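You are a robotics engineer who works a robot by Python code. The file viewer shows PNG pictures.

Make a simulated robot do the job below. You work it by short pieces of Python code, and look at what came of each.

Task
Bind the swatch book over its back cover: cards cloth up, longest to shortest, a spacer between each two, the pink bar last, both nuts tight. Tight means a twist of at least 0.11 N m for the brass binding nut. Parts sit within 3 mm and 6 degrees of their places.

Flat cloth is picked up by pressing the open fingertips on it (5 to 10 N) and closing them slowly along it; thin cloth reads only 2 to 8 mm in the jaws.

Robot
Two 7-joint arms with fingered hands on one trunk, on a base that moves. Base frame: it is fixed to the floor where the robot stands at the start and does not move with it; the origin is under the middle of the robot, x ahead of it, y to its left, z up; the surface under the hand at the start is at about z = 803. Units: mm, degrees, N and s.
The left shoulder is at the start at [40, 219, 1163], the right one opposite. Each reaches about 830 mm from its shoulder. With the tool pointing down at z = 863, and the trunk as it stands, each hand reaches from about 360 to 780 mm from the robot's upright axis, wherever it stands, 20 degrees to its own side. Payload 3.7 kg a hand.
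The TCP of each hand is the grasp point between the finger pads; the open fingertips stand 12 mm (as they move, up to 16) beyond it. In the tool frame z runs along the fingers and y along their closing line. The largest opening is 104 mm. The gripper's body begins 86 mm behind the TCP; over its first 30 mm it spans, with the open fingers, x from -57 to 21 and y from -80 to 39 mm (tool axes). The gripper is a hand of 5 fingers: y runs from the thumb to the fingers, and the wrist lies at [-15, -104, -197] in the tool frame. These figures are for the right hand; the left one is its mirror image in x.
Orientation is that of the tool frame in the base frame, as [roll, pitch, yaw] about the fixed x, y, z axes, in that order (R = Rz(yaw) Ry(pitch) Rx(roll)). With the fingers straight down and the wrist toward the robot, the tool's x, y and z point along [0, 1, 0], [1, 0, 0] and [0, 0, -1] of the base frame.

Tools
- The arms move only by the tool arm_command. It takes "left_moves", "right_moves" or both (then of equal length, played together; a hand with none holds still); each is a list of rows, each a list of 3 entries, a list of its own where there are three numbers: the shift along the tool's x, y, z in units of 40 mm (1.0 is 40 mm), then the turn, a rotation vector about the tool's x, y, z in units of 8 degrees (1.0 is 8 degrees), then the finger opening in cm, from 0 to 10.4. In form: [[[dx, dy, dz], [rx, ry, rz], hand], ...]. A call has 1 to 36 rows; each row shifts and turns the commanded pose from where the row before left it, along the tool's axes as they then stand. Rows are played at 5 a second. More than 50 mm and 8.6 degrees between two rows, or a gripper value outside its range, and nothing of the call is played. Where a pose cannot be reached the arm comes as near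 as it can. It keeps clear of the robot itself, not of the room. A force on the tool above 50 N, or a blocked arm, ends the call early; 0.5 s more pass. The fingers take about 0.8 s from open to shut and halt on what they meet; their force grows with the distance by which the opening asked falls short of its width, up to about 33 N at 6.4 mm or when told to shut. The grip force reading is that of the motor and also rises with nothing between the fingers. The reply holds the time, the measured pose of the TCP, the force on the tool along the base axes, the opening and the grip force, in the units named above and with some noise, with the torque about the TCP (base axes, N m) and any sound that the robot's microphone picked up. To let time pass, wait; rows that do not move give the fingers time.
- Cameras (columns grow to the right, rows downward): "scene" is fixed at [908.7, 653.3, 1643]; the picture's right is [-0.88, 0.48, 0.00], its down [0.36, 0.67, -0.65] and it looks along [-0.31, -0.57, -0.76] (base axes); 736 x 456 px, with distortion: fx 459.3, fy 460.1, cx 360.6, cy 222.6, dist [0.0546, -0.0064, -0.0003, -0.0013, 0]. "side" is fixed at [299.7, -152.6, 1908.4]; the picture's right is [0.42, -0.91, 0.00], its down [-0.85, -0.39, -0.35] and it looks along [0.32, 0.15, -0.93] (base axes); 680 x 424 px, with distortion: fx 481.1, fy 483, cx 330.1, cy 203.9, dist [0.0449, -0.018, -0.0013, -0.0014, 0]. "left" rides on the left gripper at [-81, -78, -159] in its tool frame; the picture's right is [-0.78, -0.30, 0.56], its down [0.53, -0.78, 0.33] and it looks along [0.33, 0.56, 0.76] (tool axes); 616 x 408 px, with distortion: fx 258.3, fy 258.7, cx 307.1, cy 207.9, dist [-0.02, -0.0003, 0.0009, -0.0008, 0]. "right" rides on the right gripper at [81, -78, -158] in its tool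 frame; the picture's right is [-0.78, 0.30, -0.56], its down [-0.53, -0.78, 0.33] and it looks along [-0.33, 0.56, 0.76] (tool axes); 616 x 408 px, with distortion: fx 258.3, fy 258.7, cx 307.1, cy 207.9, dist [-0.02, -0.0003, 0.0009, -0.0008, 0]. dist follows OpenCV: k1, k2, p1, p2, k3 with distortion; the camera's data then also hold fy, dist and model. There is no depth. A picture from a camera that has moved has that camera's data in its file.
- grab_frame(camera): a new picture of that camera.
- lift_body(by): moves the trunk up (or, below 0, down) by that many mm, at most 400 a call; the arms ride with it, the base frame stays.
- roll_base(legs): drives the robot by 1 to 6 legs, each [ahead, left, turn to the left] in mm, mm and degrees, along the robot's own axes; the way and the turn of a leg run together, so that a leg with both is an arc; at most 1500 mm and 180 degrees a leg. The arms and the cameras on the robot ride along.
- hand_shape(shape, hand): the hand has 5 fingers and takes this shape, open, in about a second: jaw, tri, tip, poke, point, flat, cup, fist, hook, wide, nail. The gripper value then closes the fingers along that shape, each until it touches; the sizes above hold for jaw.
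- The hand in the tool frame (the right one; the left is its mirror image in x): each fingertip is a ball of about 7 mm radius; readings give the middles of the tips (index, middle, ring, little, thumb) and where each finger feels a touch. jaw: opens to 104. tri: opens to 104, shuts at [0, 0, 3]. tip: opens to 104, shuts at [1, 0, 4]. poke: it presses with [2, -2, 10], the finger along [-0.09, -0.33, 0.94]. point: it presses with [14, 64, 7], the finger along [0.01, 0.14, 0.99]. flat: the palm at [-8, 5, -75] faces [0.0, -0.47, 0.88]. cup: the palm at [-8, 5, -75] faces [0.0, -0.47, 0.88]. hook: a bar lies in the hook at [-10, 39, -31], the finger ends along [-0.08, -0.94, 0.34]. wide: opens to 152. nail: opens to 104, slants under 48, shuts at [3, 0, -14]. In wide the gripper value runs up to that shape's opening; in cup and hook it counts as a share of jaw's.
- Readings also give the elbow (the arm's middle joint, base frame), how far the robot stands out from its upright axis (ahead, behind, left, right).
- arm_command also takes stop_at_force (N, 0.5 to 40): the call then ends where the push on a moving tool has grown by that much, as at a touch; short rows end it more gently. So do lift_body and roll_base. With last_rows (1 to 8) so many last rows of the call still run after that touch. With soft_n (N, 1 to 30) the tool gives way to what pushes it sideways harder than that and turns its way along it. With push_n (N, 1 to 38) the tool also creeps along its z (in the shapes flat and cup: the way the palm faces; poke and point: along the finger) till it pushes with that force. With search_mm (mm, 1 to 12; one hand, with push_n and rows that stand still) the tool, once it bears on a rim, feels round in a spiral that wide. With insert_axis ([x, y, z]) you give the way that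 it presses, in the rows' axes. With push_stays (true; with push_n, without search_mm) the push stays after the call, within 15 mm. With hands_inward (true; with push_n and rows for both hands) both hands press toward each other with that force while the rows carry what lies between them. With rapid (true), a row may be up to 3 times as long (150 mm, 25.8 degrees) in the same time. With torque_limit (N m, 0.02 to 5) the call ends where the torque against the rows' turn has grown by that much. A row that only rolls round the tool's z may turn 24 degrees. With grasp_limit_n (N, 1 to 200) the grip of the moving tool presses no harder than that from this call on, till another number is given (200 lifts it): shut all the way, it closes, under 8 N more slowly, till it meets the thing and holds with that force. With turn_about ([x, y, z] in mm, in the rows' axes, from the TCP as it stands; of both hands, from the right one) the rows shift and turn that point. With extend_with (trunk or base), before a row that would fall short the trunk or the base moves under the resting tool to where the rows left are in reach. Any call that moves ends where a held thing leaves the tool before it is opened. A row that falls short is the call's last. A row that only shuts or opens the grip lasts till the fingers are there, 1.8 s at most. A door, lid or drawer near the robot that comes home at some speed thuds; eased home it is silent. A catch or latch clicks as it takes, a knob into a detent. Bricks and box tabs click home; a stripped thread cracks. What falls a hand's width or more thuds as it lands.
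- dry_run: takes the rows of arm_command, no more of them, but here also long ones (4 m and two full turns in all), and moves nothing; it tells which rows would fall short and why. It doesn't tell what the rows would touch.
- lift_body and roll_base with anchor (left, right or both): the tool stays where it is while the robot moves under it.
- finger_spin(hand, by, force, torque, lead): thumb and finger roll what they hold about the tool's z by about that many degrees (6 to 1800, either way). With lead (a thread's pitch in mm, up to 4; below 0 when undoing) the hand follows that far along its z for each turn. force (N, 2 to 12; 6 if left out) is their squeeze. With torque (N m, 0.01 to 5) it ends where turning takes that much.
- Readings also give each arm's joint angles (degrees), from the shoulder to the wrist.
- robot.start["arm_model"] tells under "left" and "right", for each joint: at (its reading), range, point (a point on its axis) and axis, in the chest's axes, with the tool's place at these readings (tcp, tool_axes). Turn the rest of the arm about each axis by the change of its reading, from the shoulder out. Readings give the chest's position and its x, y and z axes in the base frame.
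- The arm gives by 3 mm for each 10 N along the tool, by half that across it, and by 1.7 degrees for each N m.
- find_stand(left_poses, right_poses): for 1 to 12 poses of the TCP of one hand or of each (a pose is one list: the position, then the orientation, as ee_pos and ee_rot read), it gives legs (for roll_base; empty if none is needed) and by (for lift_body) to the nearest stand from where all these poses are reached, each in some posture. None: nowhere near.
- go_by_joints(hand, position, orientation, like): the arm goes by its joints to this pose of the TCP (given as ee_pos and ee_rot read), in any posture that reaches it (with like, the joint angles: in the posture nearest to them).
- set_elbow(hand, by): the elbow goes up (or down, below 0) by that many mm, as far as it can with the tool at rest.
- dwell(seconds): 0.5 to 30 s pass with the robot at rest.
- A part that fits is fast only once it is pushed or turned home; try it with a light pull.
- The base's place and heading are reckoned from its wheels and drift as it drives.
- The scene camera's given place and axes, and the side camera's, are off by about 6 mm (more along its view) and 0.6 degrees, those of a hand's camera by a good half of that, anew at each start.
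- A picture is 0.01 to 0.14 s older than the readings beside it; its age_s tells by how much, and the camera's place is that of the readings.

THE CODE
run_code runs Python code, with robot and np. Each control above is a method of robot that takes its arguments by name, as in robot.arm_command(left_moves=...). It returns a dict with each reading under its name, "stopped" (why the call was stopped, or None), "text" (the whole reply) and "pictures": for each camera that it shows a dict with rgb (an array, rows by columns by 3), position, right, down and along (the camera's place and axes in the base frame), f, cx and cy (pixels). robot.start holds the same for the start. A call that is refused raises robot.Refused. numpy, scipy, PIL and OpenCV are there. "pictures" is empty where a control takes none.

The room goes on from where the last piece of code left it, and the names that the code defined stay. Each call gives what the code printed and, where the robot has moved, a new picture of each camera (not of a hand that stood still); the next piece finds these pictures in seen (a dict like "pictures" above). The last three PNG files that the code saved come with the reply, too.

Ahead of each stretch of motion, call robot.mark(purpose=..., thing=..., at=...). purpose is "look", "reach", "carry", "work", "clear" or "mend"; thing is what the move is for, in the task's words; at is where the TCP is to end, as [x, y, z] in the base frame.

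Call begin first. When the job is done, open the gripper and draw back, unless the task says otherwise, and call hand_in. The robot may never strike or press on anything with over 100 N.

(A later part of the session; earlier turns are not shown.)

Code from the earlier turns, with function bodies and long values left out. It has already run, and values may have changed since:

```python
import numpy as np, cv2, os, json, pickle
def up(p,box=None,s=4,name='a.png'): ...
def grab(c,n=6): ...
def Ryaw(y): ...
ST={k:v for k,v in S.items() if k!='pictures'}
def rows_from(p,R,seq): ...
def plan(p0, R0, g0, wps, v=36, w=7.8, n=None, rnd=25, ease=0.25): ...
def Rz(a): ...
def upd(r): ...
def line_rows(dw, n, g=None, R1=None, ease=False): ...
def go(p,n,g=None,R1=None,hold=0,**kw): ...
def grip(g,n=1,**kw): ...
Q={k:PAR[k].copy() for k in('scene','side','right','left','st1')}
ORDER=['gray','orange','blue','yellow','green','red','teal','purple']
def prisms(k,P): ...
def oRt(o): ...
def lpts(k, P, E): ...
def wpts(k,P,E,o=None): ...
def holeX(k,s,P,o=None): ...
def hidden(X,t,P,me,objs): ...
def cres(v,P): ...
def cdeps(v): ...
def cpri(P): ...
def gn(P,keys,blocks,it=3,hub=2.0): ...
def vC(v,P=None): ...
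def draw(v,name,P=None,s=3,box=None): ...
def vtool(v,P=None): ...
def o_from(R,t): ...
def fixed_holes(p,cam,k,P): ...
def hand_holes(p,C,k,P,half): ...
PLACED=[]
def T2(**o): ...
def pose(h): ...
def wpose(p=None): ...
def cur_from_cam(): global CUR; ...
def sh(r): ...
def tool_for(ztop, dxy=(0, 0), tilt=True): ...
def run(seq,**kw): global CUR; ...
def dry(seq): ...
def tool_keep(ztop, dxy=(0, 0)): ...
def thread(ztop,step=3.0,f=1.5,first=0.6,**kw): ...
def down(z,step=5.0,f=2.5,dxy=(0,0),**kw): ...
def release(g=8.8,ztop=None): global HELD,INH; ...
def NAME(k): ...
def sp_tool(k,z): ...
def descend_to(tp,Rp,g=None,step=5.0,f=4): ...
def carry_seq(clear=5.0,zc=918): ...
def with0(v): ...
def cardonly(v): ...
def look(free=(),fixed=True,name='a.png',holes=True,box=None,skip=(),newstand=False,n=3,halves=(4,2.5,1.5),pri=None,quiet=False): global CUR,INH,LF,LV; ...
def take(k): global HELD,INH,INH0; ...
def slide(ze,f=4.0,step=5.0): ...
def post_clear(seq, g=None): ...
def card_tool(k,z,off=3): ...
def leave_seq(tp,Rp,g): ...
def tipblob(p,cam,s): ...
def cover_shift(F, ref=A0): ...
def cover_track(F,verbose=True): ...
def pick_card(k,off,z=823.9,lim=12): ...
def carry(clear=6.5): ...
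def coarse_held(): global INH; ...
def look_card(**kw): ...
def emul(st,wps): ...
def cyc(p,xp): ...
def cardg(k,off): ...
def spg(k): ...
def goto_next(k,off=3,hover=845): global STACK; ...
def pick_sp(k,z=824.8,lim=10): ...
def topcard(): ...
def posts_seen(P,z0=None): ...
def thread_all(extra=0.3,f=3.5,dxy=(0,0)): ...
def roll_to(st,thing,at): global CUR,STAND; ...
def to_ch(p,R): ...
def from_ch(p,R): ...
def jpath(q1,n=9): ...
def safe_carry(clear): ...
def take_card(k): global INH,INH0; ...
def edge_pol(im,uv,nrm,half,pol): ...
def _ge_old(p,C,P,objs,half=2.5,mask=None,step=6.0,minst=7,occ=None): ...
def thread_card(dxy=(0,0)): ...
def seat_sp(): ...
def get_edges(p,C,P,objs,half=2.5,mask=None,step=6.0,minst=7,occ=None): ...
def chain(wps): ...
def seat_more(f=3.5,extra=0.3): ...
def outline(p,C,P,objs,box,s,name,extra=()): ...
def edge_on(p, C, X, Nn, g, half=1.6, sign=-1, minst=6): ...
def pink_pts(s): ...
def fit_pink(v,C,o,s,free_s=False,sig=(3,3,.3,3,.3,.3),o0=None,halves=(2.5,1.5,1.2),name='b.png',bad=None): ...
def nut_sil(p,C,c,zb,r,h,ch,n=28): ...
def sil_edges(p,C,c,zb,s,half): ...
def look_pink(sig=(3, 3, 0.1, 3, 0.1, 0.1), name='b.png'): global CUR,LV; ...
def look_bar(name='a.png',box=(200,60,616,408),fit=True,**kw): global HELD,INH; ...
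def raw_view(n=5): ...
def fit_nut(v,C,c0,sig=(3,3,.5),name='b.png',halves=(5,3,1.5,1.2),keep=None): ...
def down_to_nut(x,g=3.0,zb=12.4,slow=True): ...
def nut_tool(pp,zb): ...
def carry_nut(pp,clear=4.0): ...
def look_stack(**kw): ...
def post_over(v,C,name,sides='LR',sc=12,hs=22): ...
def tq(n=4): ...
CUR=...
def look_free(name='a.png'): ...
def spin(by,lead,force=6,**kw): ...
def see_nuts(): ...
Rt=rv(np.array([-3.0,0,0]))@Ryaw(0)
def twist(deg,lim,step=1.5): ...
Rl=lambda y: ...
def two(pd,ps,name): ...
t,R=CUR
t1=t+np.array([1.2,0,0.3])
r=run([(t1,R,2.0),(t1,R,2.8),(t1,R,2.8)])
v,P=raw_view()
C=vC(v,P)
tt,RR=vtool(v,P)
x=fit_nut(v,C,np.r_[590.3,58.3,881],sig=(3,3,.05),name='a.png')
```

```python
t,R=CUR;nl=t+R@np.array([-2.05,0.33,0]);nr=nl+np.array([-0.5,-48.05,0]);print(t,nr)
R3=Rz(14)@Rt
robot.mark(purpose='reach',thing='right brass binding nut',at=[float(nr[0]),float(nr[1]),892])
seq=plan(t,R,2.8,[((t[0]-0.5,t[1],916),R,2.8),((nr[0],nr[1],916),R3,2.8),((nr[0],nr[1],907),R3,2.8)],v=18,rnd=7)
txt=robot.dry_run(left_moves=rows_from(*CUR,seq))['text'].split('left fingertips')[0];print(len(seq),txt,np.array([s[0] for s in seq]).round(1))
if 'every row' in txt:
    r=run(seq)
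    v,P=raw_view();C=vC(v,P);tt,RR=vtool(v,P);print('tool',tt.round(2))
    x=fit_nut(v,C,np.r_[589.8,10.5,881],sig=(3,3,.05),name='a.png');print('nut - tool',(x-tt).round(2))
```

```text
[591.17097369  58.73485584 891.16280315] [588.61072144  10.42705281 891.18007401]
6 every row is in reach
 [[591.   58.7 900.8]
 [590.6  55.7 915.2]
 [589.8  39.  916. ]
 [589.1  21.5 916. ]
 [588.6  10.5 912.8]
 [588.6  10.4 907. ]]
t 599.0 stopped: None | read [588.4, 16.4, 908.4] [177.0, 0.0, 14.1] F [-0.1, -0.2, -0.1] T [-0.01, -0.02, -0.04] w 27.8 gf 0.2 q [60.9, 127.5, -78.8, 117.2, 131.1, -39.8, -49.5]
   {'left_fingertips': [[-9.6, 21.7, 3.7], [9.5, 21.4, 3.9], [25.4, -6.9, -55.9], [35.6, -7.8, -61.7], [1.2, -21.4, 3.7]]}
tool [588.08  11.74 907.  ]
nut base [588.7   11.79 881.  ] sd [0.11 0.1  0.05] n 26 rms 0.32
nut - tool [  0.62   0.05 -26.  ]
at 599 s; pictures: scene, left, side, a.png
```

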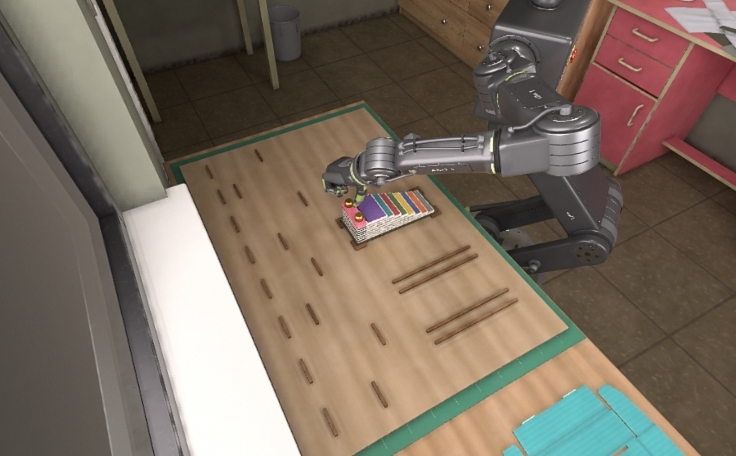

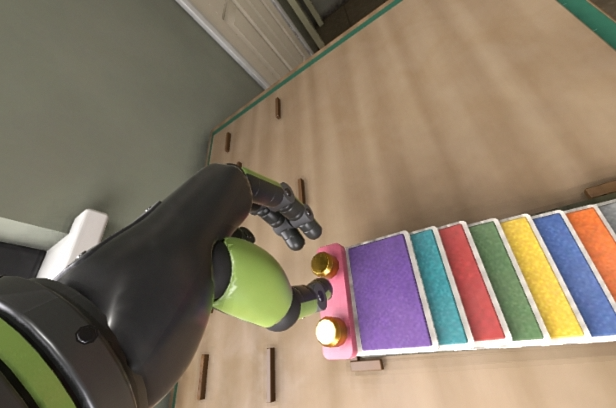

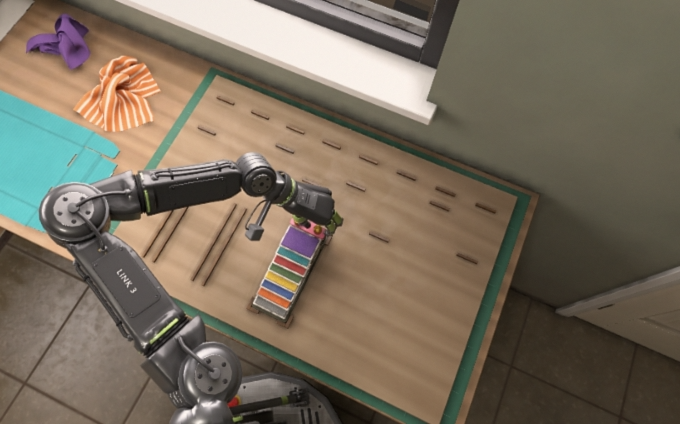

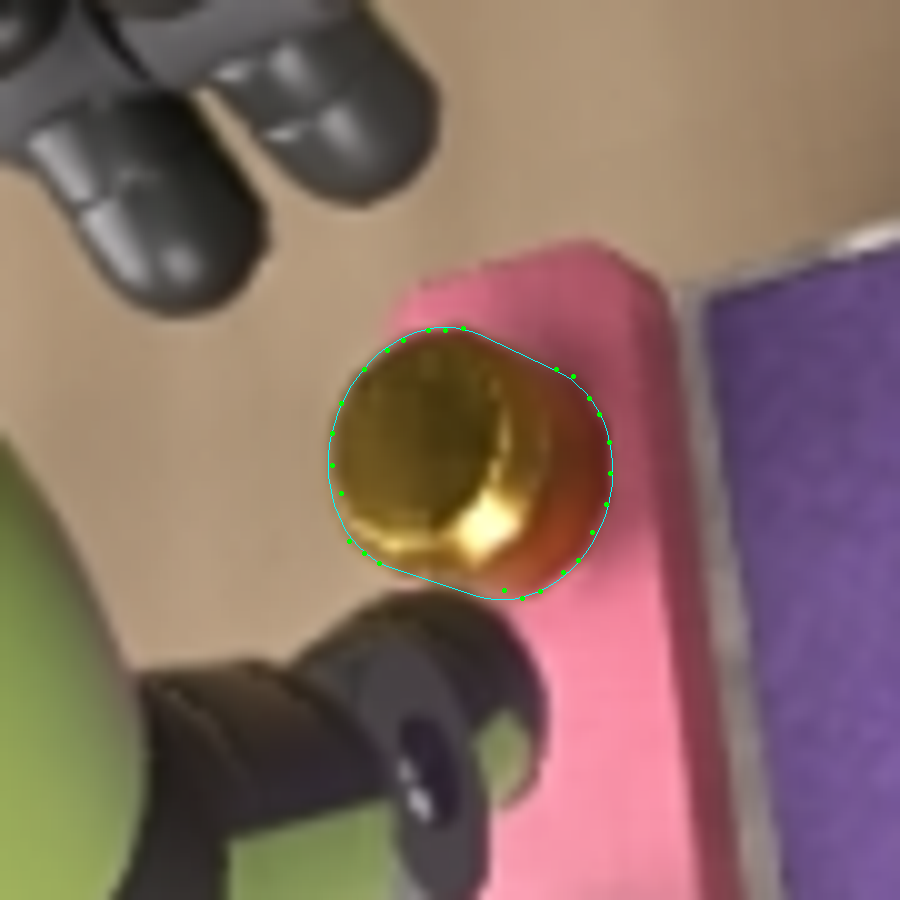

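```python
t,R=CUR
tg=t+np.array([0.62,0.05,0])+R[:,0]*0.3-R[:,1]*0.7
seq=[(np.array([tg[0],tg[1],z]),R,2.8) for z in (902,896.5,893,891.8)]
r=run(seq,stop_at_force=4)
v,P=raw_view();C=vC(v,P);tt,RR=vtool(v,P);print('tool',tt.round(2))
x=fit_nut(v,C,np.r_[589.3,11.3,881],sig=(3,3,.05),name='a.png');NT=RR.T@(x+[0,0,7]-tt);print('nut in tool',NT.round(2))
```

```text
t 600.0 stopped: None | read [589.7, 16.2, 893.8] [177.0, -0.1, 14.1] F [0.0, 0.6, 1.1] T [0.04, 0.01, -0.02] w 27.8 gf 0.1 q [61.4, 126.5, -81.7, 116.9, 130.6, -37.9, -50.8]
   {'left_fingertips': [[-9.6, 21.7, 3.7], [9.5, 21.4, 3.9], [25.4, -6.9, -55.9], [35.6, -7.8, -61.7], [1.2, -21.4, 3.7]], 'left_touch': [None, None, None, None, [-3.8, -25.5, 12.0]]}
tool [590.26  12.31 893.31]
nut base [590.74  11.35 881.  ] sd [0.1  0.09 0.05] n 28 rms 0.28
nut in tool [0.22 0.79 5.36]
at 600 s; pictures: scene, left, side, a.png
```

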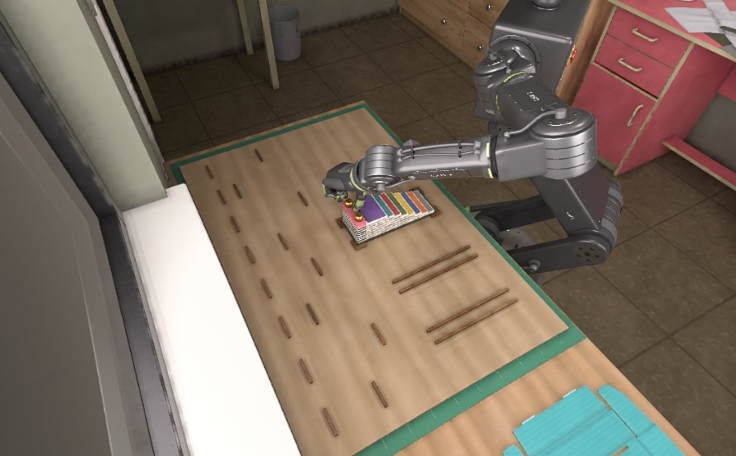

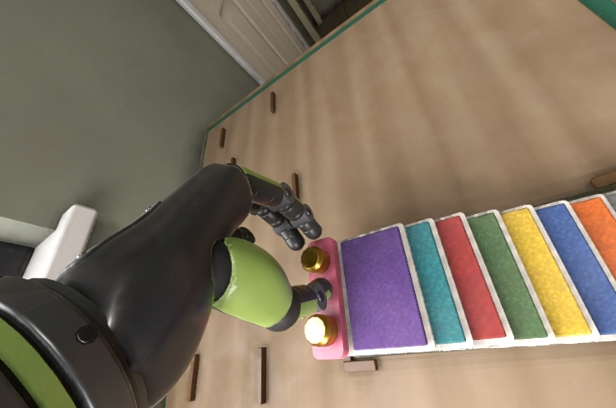

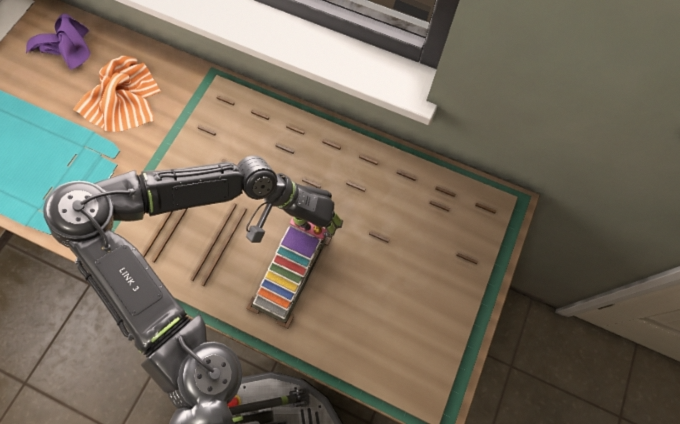

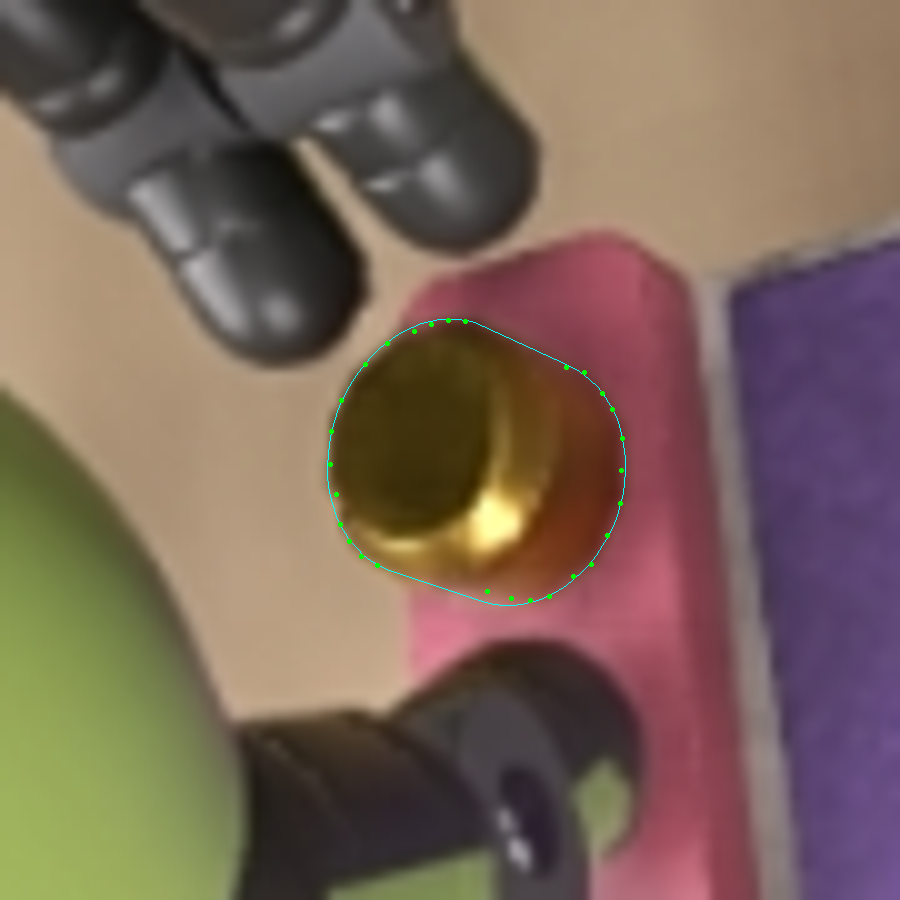

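```python
robot.mark(purpose='work',thing='right brass binding nut',at=[590,11.5,892.5])
t,R=CUR;t2=t+R[:,0]*0.2+[0,0,0.4]
r=run([(t2,R,2.2),(t2,R,0.0)],grasp_limit_n=18)
T0=tq(1);print(np.array(ST['left_fingertips'])[[0,1,4]])
pl=grab('left',4);up(pl,(260,210,370,320),8,'a.png')
```

```text
t 601.3 stopped: None | read [589.6, 17.9, 892.1] [177.0, -0.1, 14.1] F [-0.4, 2.8, 0.3] T [0.03, -0.01, 0.0] w 15.3 gf 18.3 q [61.4, 126.4, -81.8, 116.8, 130.5, -37.9, -50.9]
   {'left_fingertips': [[-9.4, 14.6, 3.0], [8.4, 10.7, 2.5], [24.5, -7.4, -61.7], [36.1, -6.8, -68.2], [-0.2, -14.0, 1.8]], 'left_touch': [[-6.7, 10.5, 2.0], [5.5, 8.4, 0.5], None, None, [-1.5, -8.1, 1.9]]}
Tz [0.01] T [0.04 0.03 0.01] F [0.4  2.01 0.27] clock 601.8 w 12.2 gf 18.1 [[-6.9, 9.3, 3.6], [5.7, 8.2, 0.8], None, None, [-1.2, -8.1, 2.4]]
[[ -8.9  13.    4.5]
 [  9.9  10.1   2.2]
 [  1.3 -13.4   2.1]]
at 602 s; pictures: scene, left, side, a.png
```

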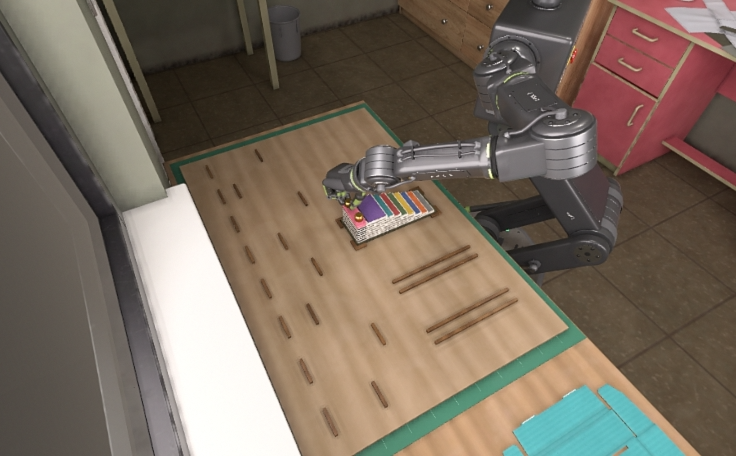

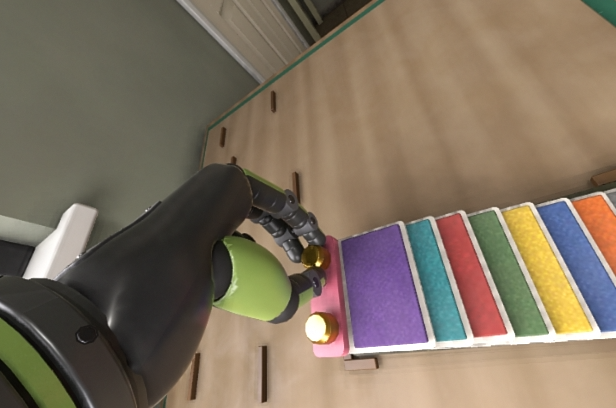

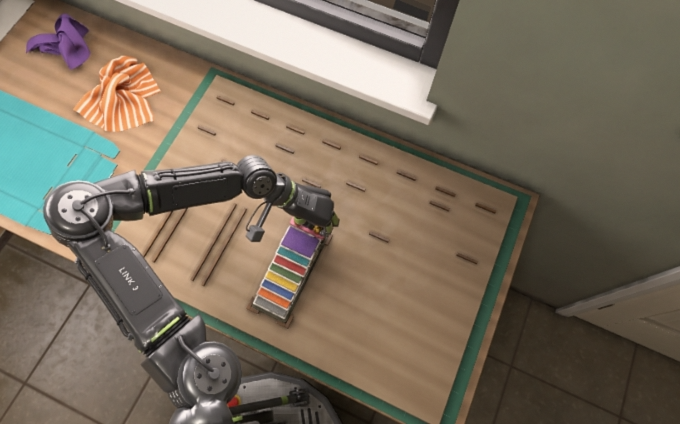

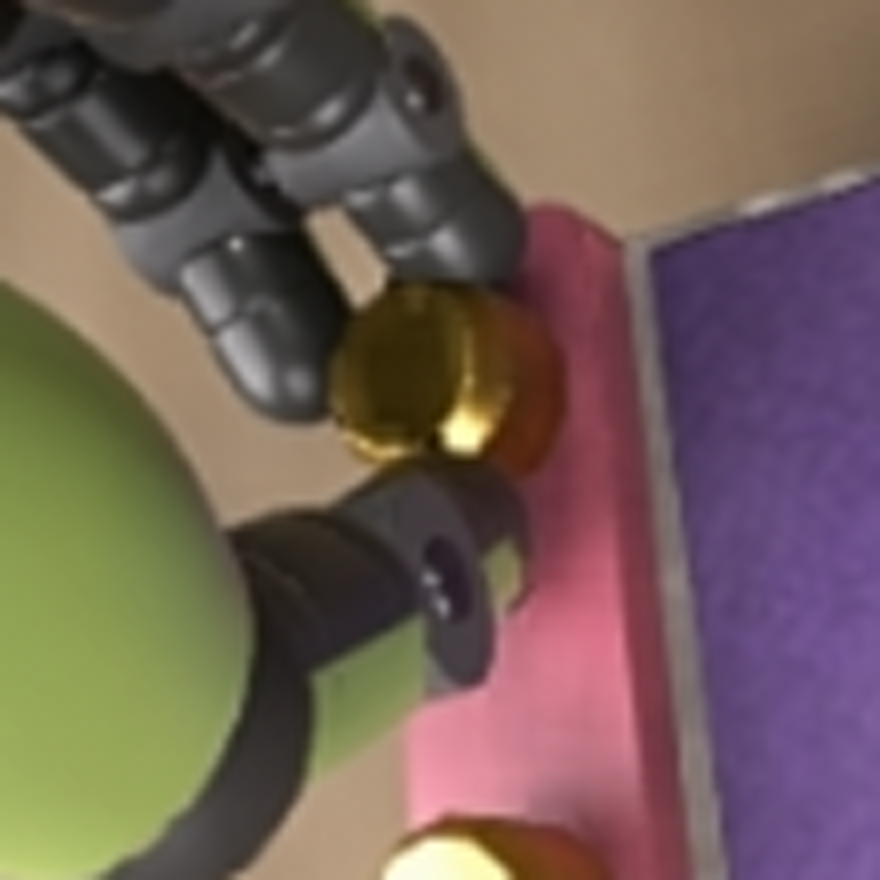

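```python
t,R=CUR;AXIS=(t+R@np.array([-1.2,1.0,3.]))[:2]
r=twist(10,0.14,step=2)
T=tq(3);print(np.array(ST['left_fingertips'])[[0,1,4]],r.get('sound'))
pl=grab('left',4);up(pl,(260,210,370,320),8,'a.png')
```

```text
t 603.2 stopped: None | read [591.9, 17.6, 892.2] [176.7, -0.2, 4.3] F [2.7, 1.7, -0.2] T [-0.02, 0.03, 0.08] w 11.7 gf 18.0 q [65.9, 123.5, -82.9, 112.3, 133.4, -46.8, -61.3]
   {'left_fingertips': [[-9.5, 12.8, 3.9], [10.5, 8.8, 1.8], [25.1, -4.4, -64.7], [37.2, -4.5, -70.0], [-0.7, -13.2, 2.0]], 'left_touch': [[-8.3, 9.0, 3.0], [6.1, 6.9, 1.9], None, None, [-2.7, -8.4, 1.4]]}
Tz [0.08 0.08 0.07] T [ 0.007 -0.02   0.077] F [2.98 2.04 0.01] clock 604.8 w 12.8 gf 18.3 [[-6.7, 10.1, 3.0], [5.7, 7.2, 2.9], None, None, [-1.7, -7.8, 0.5]]
[[ -7.6  14.    3.4]
 [ 10.5   8.8   1.8]
 [ -0.7 -13.2   2. ]] None
at 605 s; pictures: scene, left, side, a.png
```

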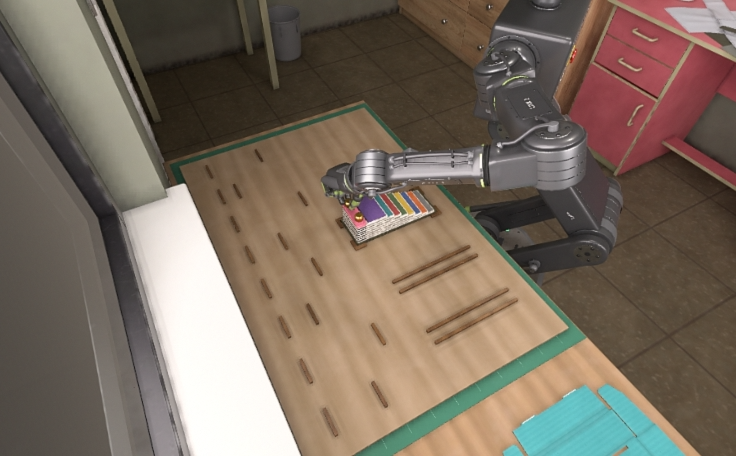

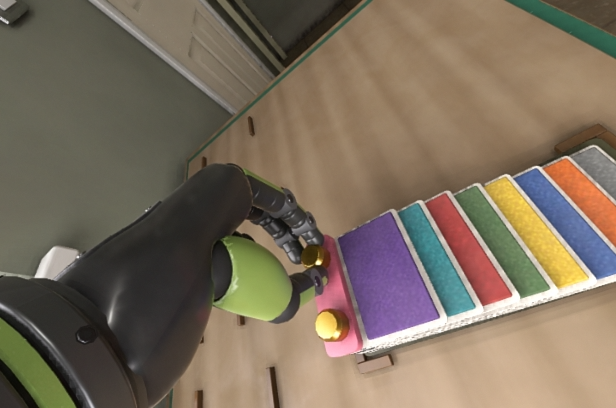

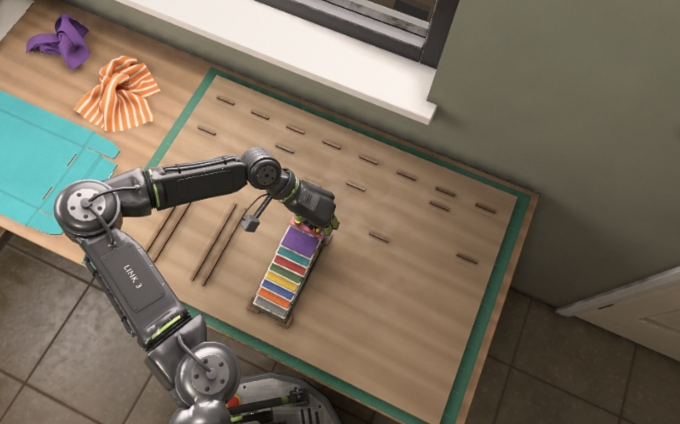

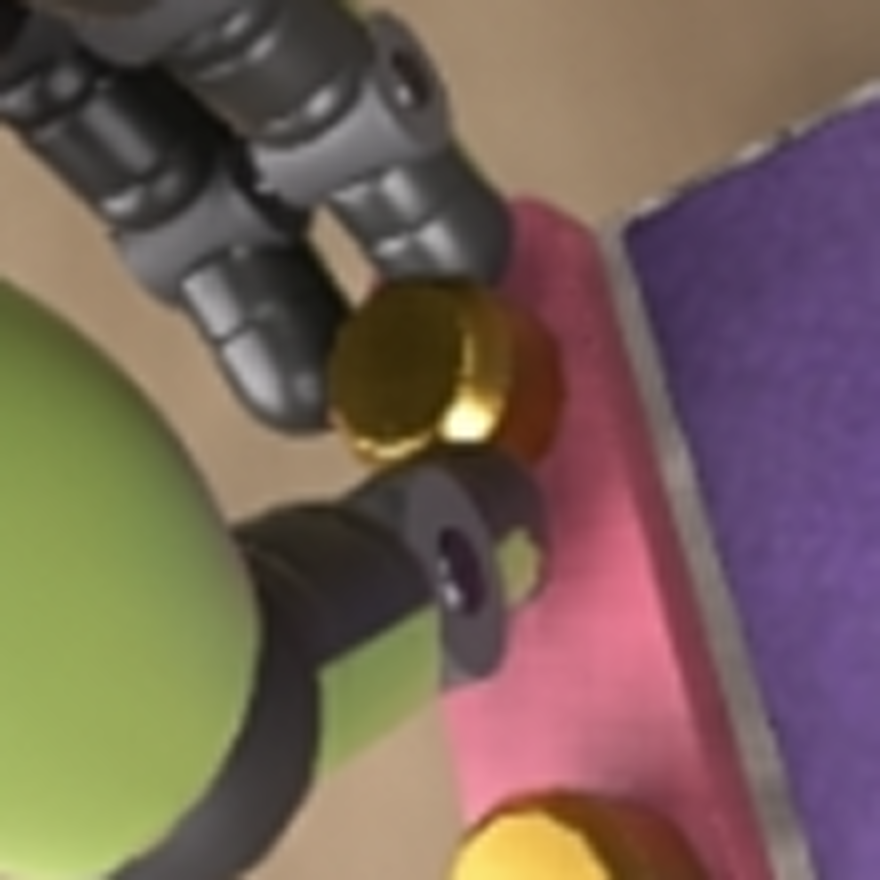

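```python
r=twist(8,0.14,step=2)
T=tq(3);print(np.array(ST['left_fingertips'])[[0,1,4]],r.get('sound'))
pl=grab('left',4);up(pl,(260,210,370,320),8,'a.png')
```

```text
t 605.8 stopped: None | read [592.3, 17.0, 893.2] [176.8, -0.3, -3.3] F [3.0, 0.0, -0.1] T [-0.01, -0.03, 0.1] w 12.4 gf 18.2 q [67.9, 121.1, -83.1, 108.9, 135.0, -53.3, -68.2]
   {'left_fingertips': [[-7.6, 14.0, 3.4], [8.9, 7.4, 2.2], [25.1, -4.4, -64.7], [37.2, -4.5, -70.0], [-0.7, -13.2, 2.0]], 'left_touch': [[-6.4, 10.5, 3.8], [4.6, 6.6, 3.9], None, None, [-2.3, -9.0, 0.3]]}
Tz [0.08 0.14 0.14] T [-0.043 -0.027  0.12 ] F [ 3.44 -0.14  0.17] clock 607.3 w 12.3 gf 18.6 [[-7.5, 10.0, 3.2], [5.0, 6.0, 3.7], None, None, [-1.5, -7.5, 1.9]]
[[ -7.6  14.    3.4]
 [  8.9   7.4   2.2]
 [  0.8 -12.8   2. ]] None
at 607 s; pictures: scene, left, side, a.png
```

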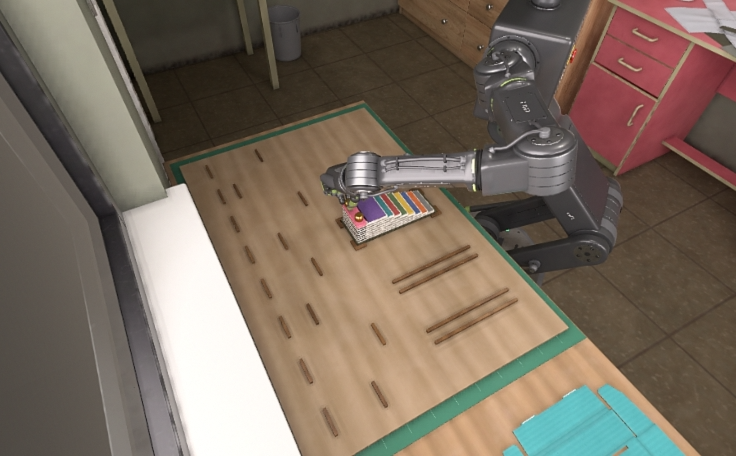

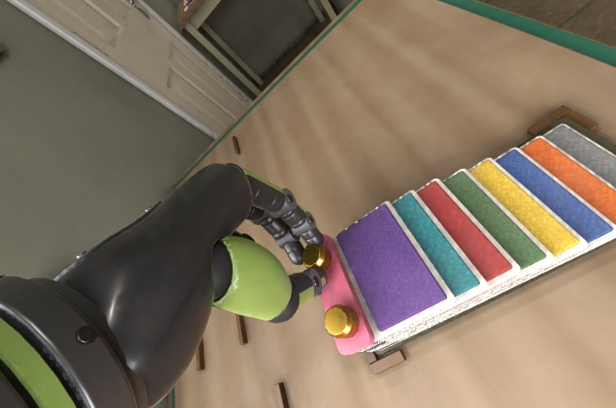

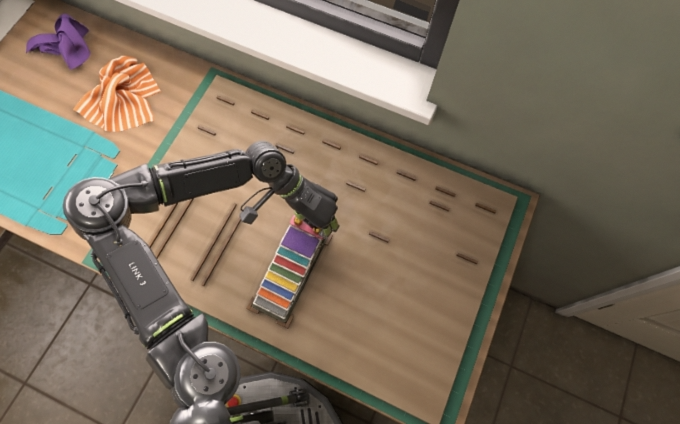

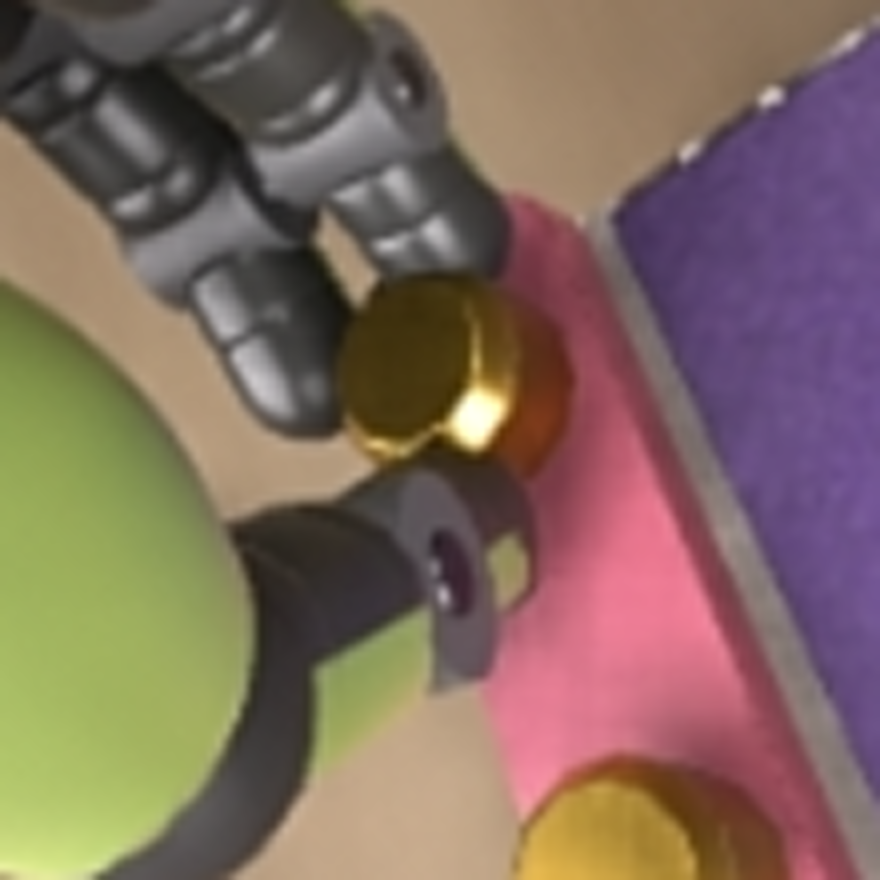

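```python
t,R=CUR;c=np.r_[AXIS,t[2]]
seq=[(t,R,0.0)]+[(c+Rz(-a)@(t-c),Rz(-a)@R,0.0) for a in (1.3,2.7,4.0)]
r=run(seq,grasp_limit_n=22)
T=tq(4);print(np.array(ST['left_fingertips'])[[0,1,4]],r.get('sound'))
pl=grab('left',4);up(pl,(260,210,370,320),8,'a.png')
```

```text
t 608.6 stopped: None | read [592.4, 16.0, 892.0] [177.1, -0.7, -7.4] F [4.3, 2.4, 0.4] T [0.01, -0.06, 0.17] w 8.0 gf 21.5 q [68.5, 119.7, -82.9, 107.4, 135.1, -56.4, -71.4]
   {'left_fingertips': [[-14.6, 7.8, 3.1], [10.1, 7.8, 2.4], [25.1, -4.4, -64.7], [37.2, -4.5, -70.0], [0.9, -11.4, 1.5]], 'left_touch': [[-12.3, 5.9, 2.0], [6.6, 5.6, 5.0], None, None, [0.0, -6.8, 1.6]]}
Tz [0.13 0.15 0.08 0.07] T [-0.032 -0.038  0.108] F [ 3.95  1.39 -0.1 ] clock 610.7 w 6.8 gf 21.7 [[-5.6, 9.9, 3.8], [5.3, 0.8, 7.1], None, None, [0.3, -7.8, 1.3]]
[[ -6.2  13.1   5.4]
 [  8.6   5.7   0.3]
 [  0.3 -10.2   2. ]] None
at 611 s; pictures: scene, left, side, a.png
```

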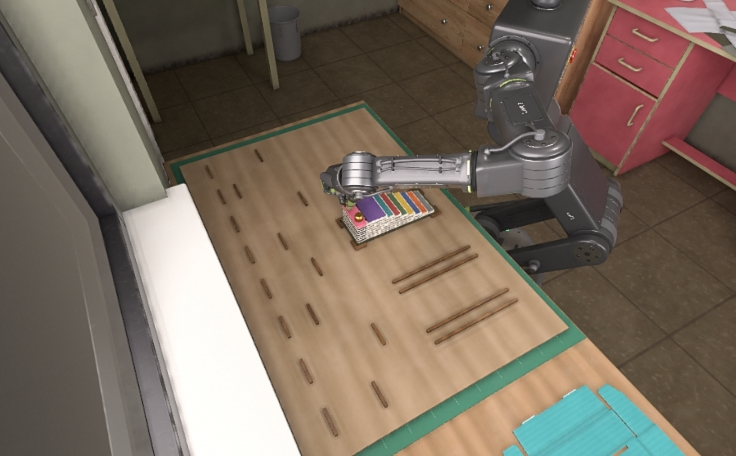

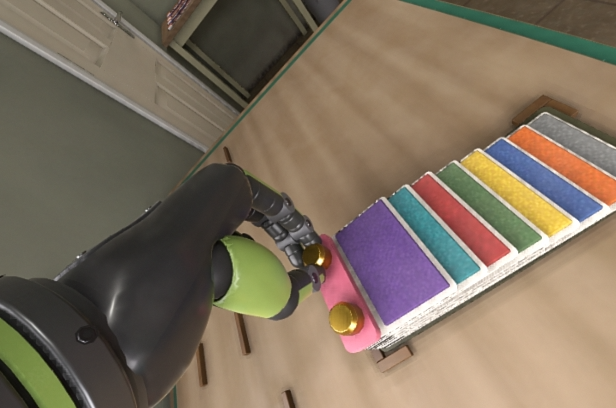

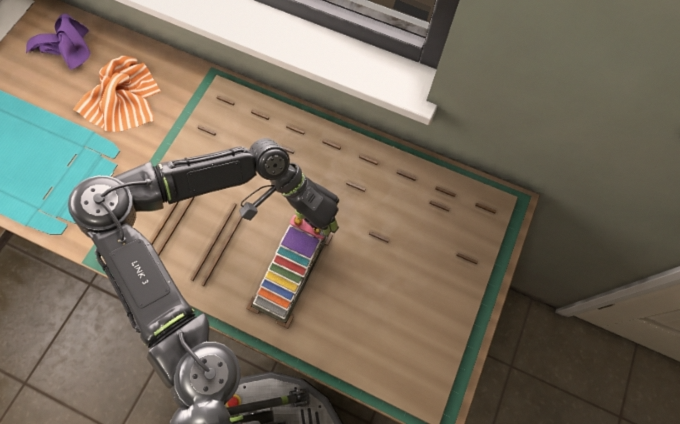

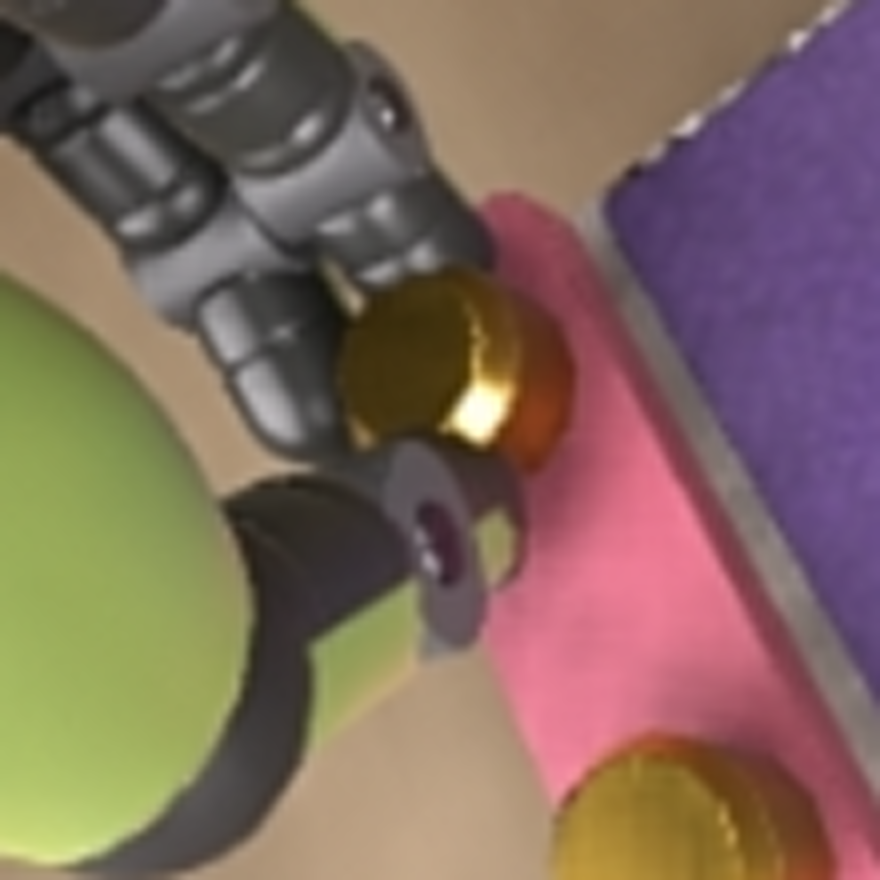

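```python
t,R=CUR
robot.mark(purpose='clear',thing='swatch book',at=[545,50,950])
t1=t+np.array([0.5,0,0.3])
seq=[(t1,R,2.0),(t1,R,2.8),(t1+[0,0,1.5],R,2.8)]
seq+=plan(seq[-1][0],R,2.8,[(t1+[0,0,27],R,2.8),((545,50,950),Ryaw(-12),7.0)],v=22,rnd=10)
txt=robot.dry_run(left_moves=rows_from(*CUR,seq))['text'].split('left fingertips')[0];print(len(seq),txt,np.array([np.r_[s[0],s[2]] for s in seq]).round(1))
if 'every row' in txt:
    r=run(seq)
    ps=grab('scene',8);pd=grab('side',8);pl=grab('left',8)
    up(ps,(310,150,470,270),8,'a.png');up(pd,(225,195,355,345),8,'b.png');up(pl,None,2,'c.png')
```

```text
9 every row is in reach
 [[590.5  10.8 892.5   2. ]
 [590.5  10.8 892.5   2.8]
 [590.5  10.8 894.    2.8]
 [590.5  10.8 904.9   2.8]
 [586.6  14.2 921.5   3.1]
 [573.7  25.3 930.8   4.4]
 [560.4  36.8 939.7   5.6]
 [549.7  46.  946.9   6.6]
 [545.   50.  950.    7. ]]
t 614.5 stopped: None | read [543.9, 55.2, 951.2] [-179.7, -0.2, -11.8] F [0.5, -0.2, -0.7] T [0.02, -0.05, 0.0] w 68.1 gf 0.0 q [69.2, 130.3, -74.2, 113.9, 136.3, -68.8, -70.3]
   {'left_fingertips': [[-8.4, 42.5, 4.3], [9.0, 42.0, 3.9], [24.6, -7.0, -55.3], [36.2, -8.3, -62.2], [0.2, -41.7, 2.4]]}
at 615 s; pictures: scene, left, side, a.png, b.png, c.png
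```

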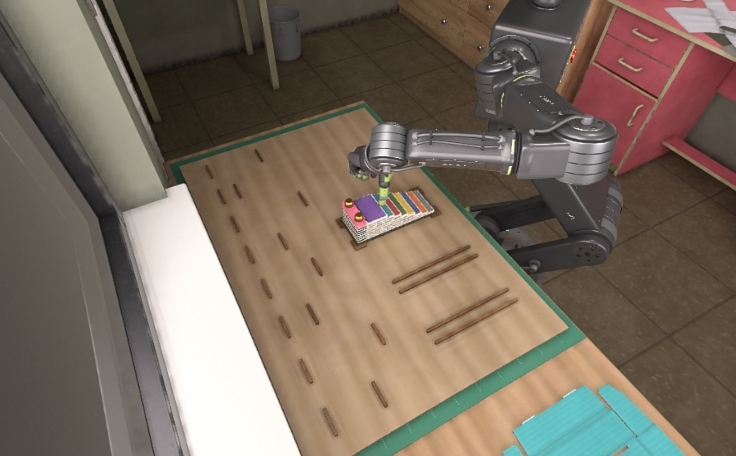

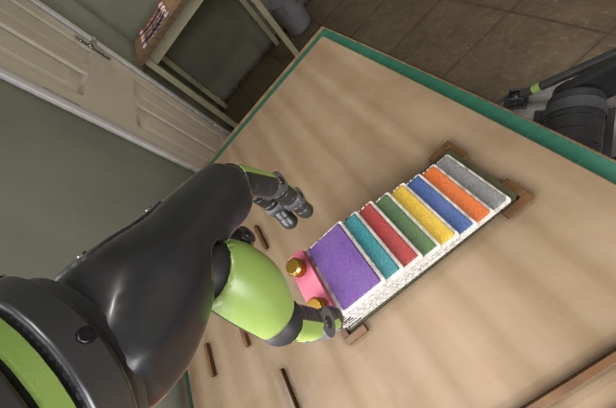

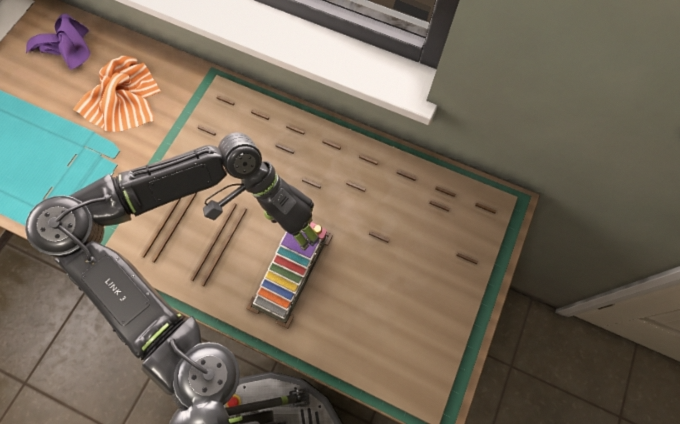

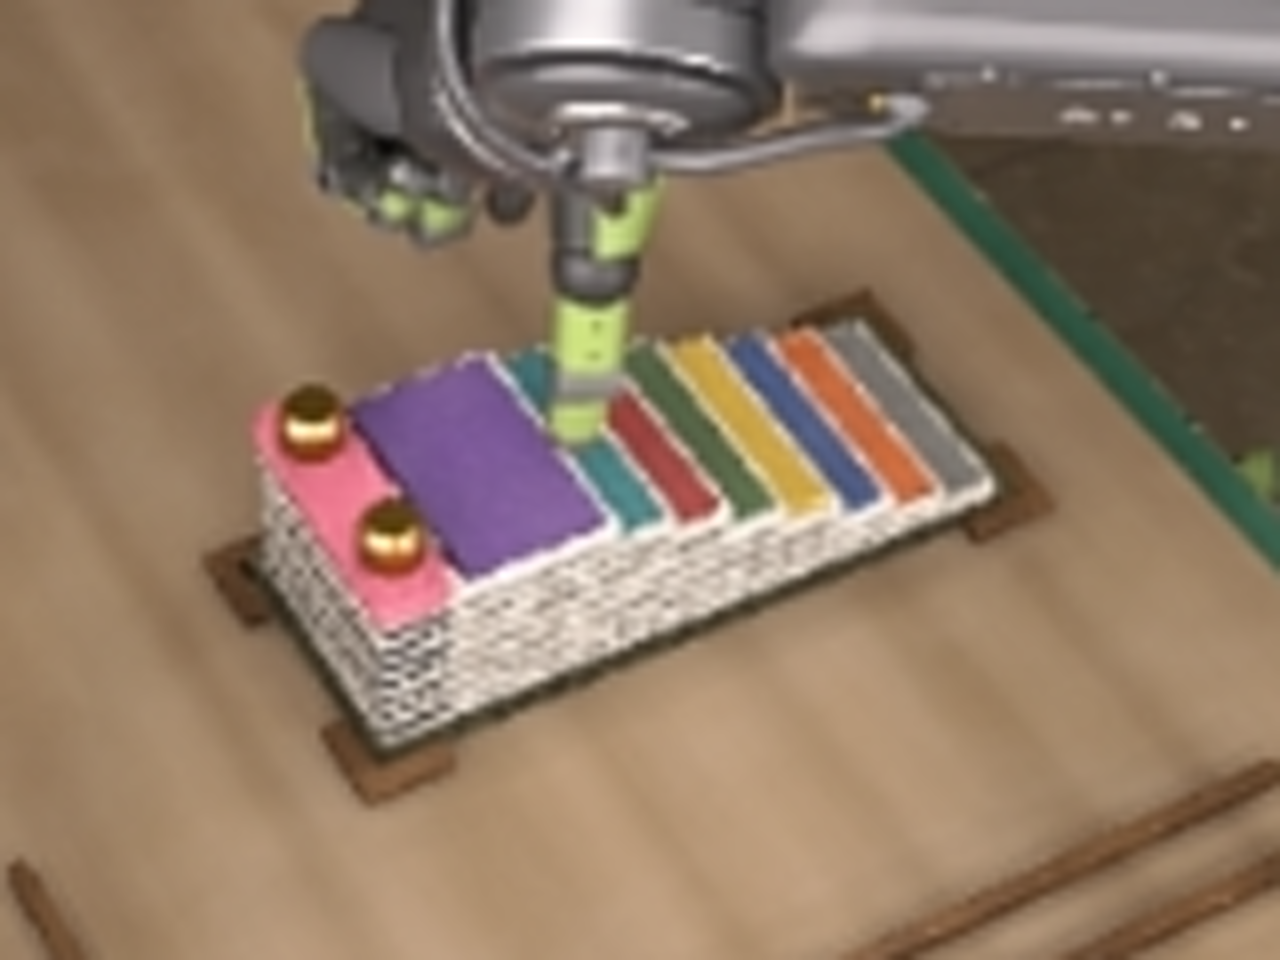

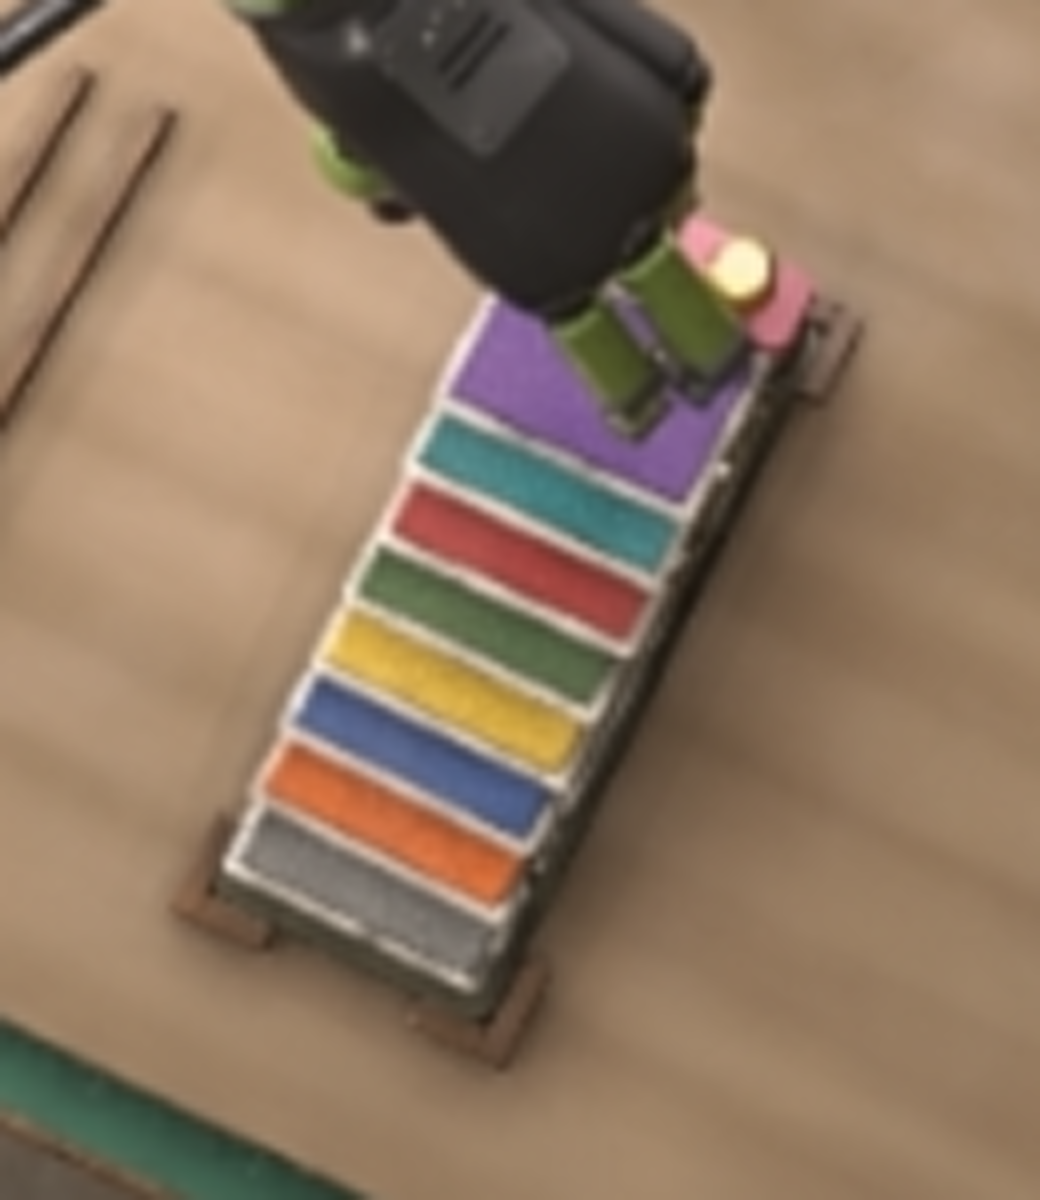

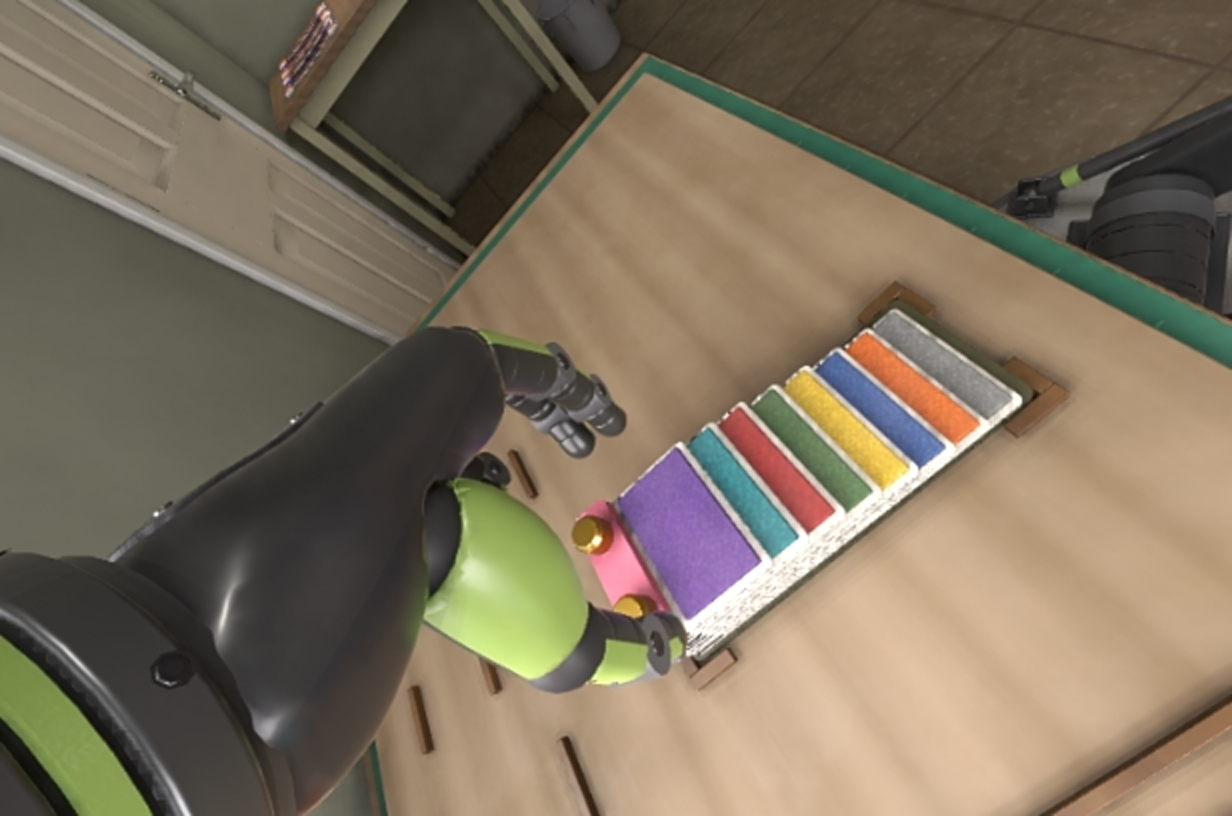

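```python
print(ORDER,PLACED)
for k in ORDER: print(k,np.round(Q['o_'+k],2))
print({k:np.round(Q[k],2) for k in Q if not k.startswith('o_') and not k.startswith('e') and np.size(Q[k])<12})
```

```text
['gray', 'orange', 'blue', 'yellow', 'green', 'red', 'teal', 'purple'] ['gray', 'o3', 'orange', 'i2', 'blue', 'o2', 'yellow', 'i1', 'green', 'o1', 'red', 'o0', 'teal', 'i0', 'purple', 'pink']
gray [591.56  35.38 824.6   -0.47  -0.     0.  ]
orange [591.2   34.96 830.9   -0.98   0.    -0.  ]
blue [591.08  35.34 837.71  -1.04   0.01   0.  ]
yellow [590.89  34.78 844.96  -0.6    0.    -0.  ]
green [590.83  34.61 851.83  -0.48   0.     0.  ]
red [590.45  34.4  859.64   1.05   0.     0.  ]
teal [590.24  34.14 866.77   1.4   -0.    -0.  ]
purple [589.99  34.07 875.18   1.38  -0.    -0.  ]
{'scene': array([ 0.1 ,  0.17,  0.01, -2.96, -3.11,  0.61]), 'side': array([0.35, 0.07, 0.07, 1.66, 3.49, 3.97]), 'right': array([ 0.44, -0.19,  0.09, -1.47,  0.74, -1.46]), 'left': array([-0.18, -0.06,  0.03, -0.47, -2.73,  1.35]), 'st1': array([ 0.05, -2.93, -0.16]), 'hs': array([48.05]), 's_card': array([ 11.15,  39.93,   3.16, -16.24,  36.79,   2.97,   3.19, 209.45,  19.11]), 's_sp': array([11. , 11. , 40. ,  3.4]), 's_pink': array([12.1, 12.1, 42.2,  7. ]), 's_cover': array([ 14.25, 205.54,  42.87,   5.  ]), 'st2': array([-0.6 , -3.8 , -0.08]), 'st3': array([ 1.32, -3.39,  0.  ]), 'st4': array([-0.06, -4.67, -0.08])}
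at 615 s; pictures: none, as the robot has not moved
```

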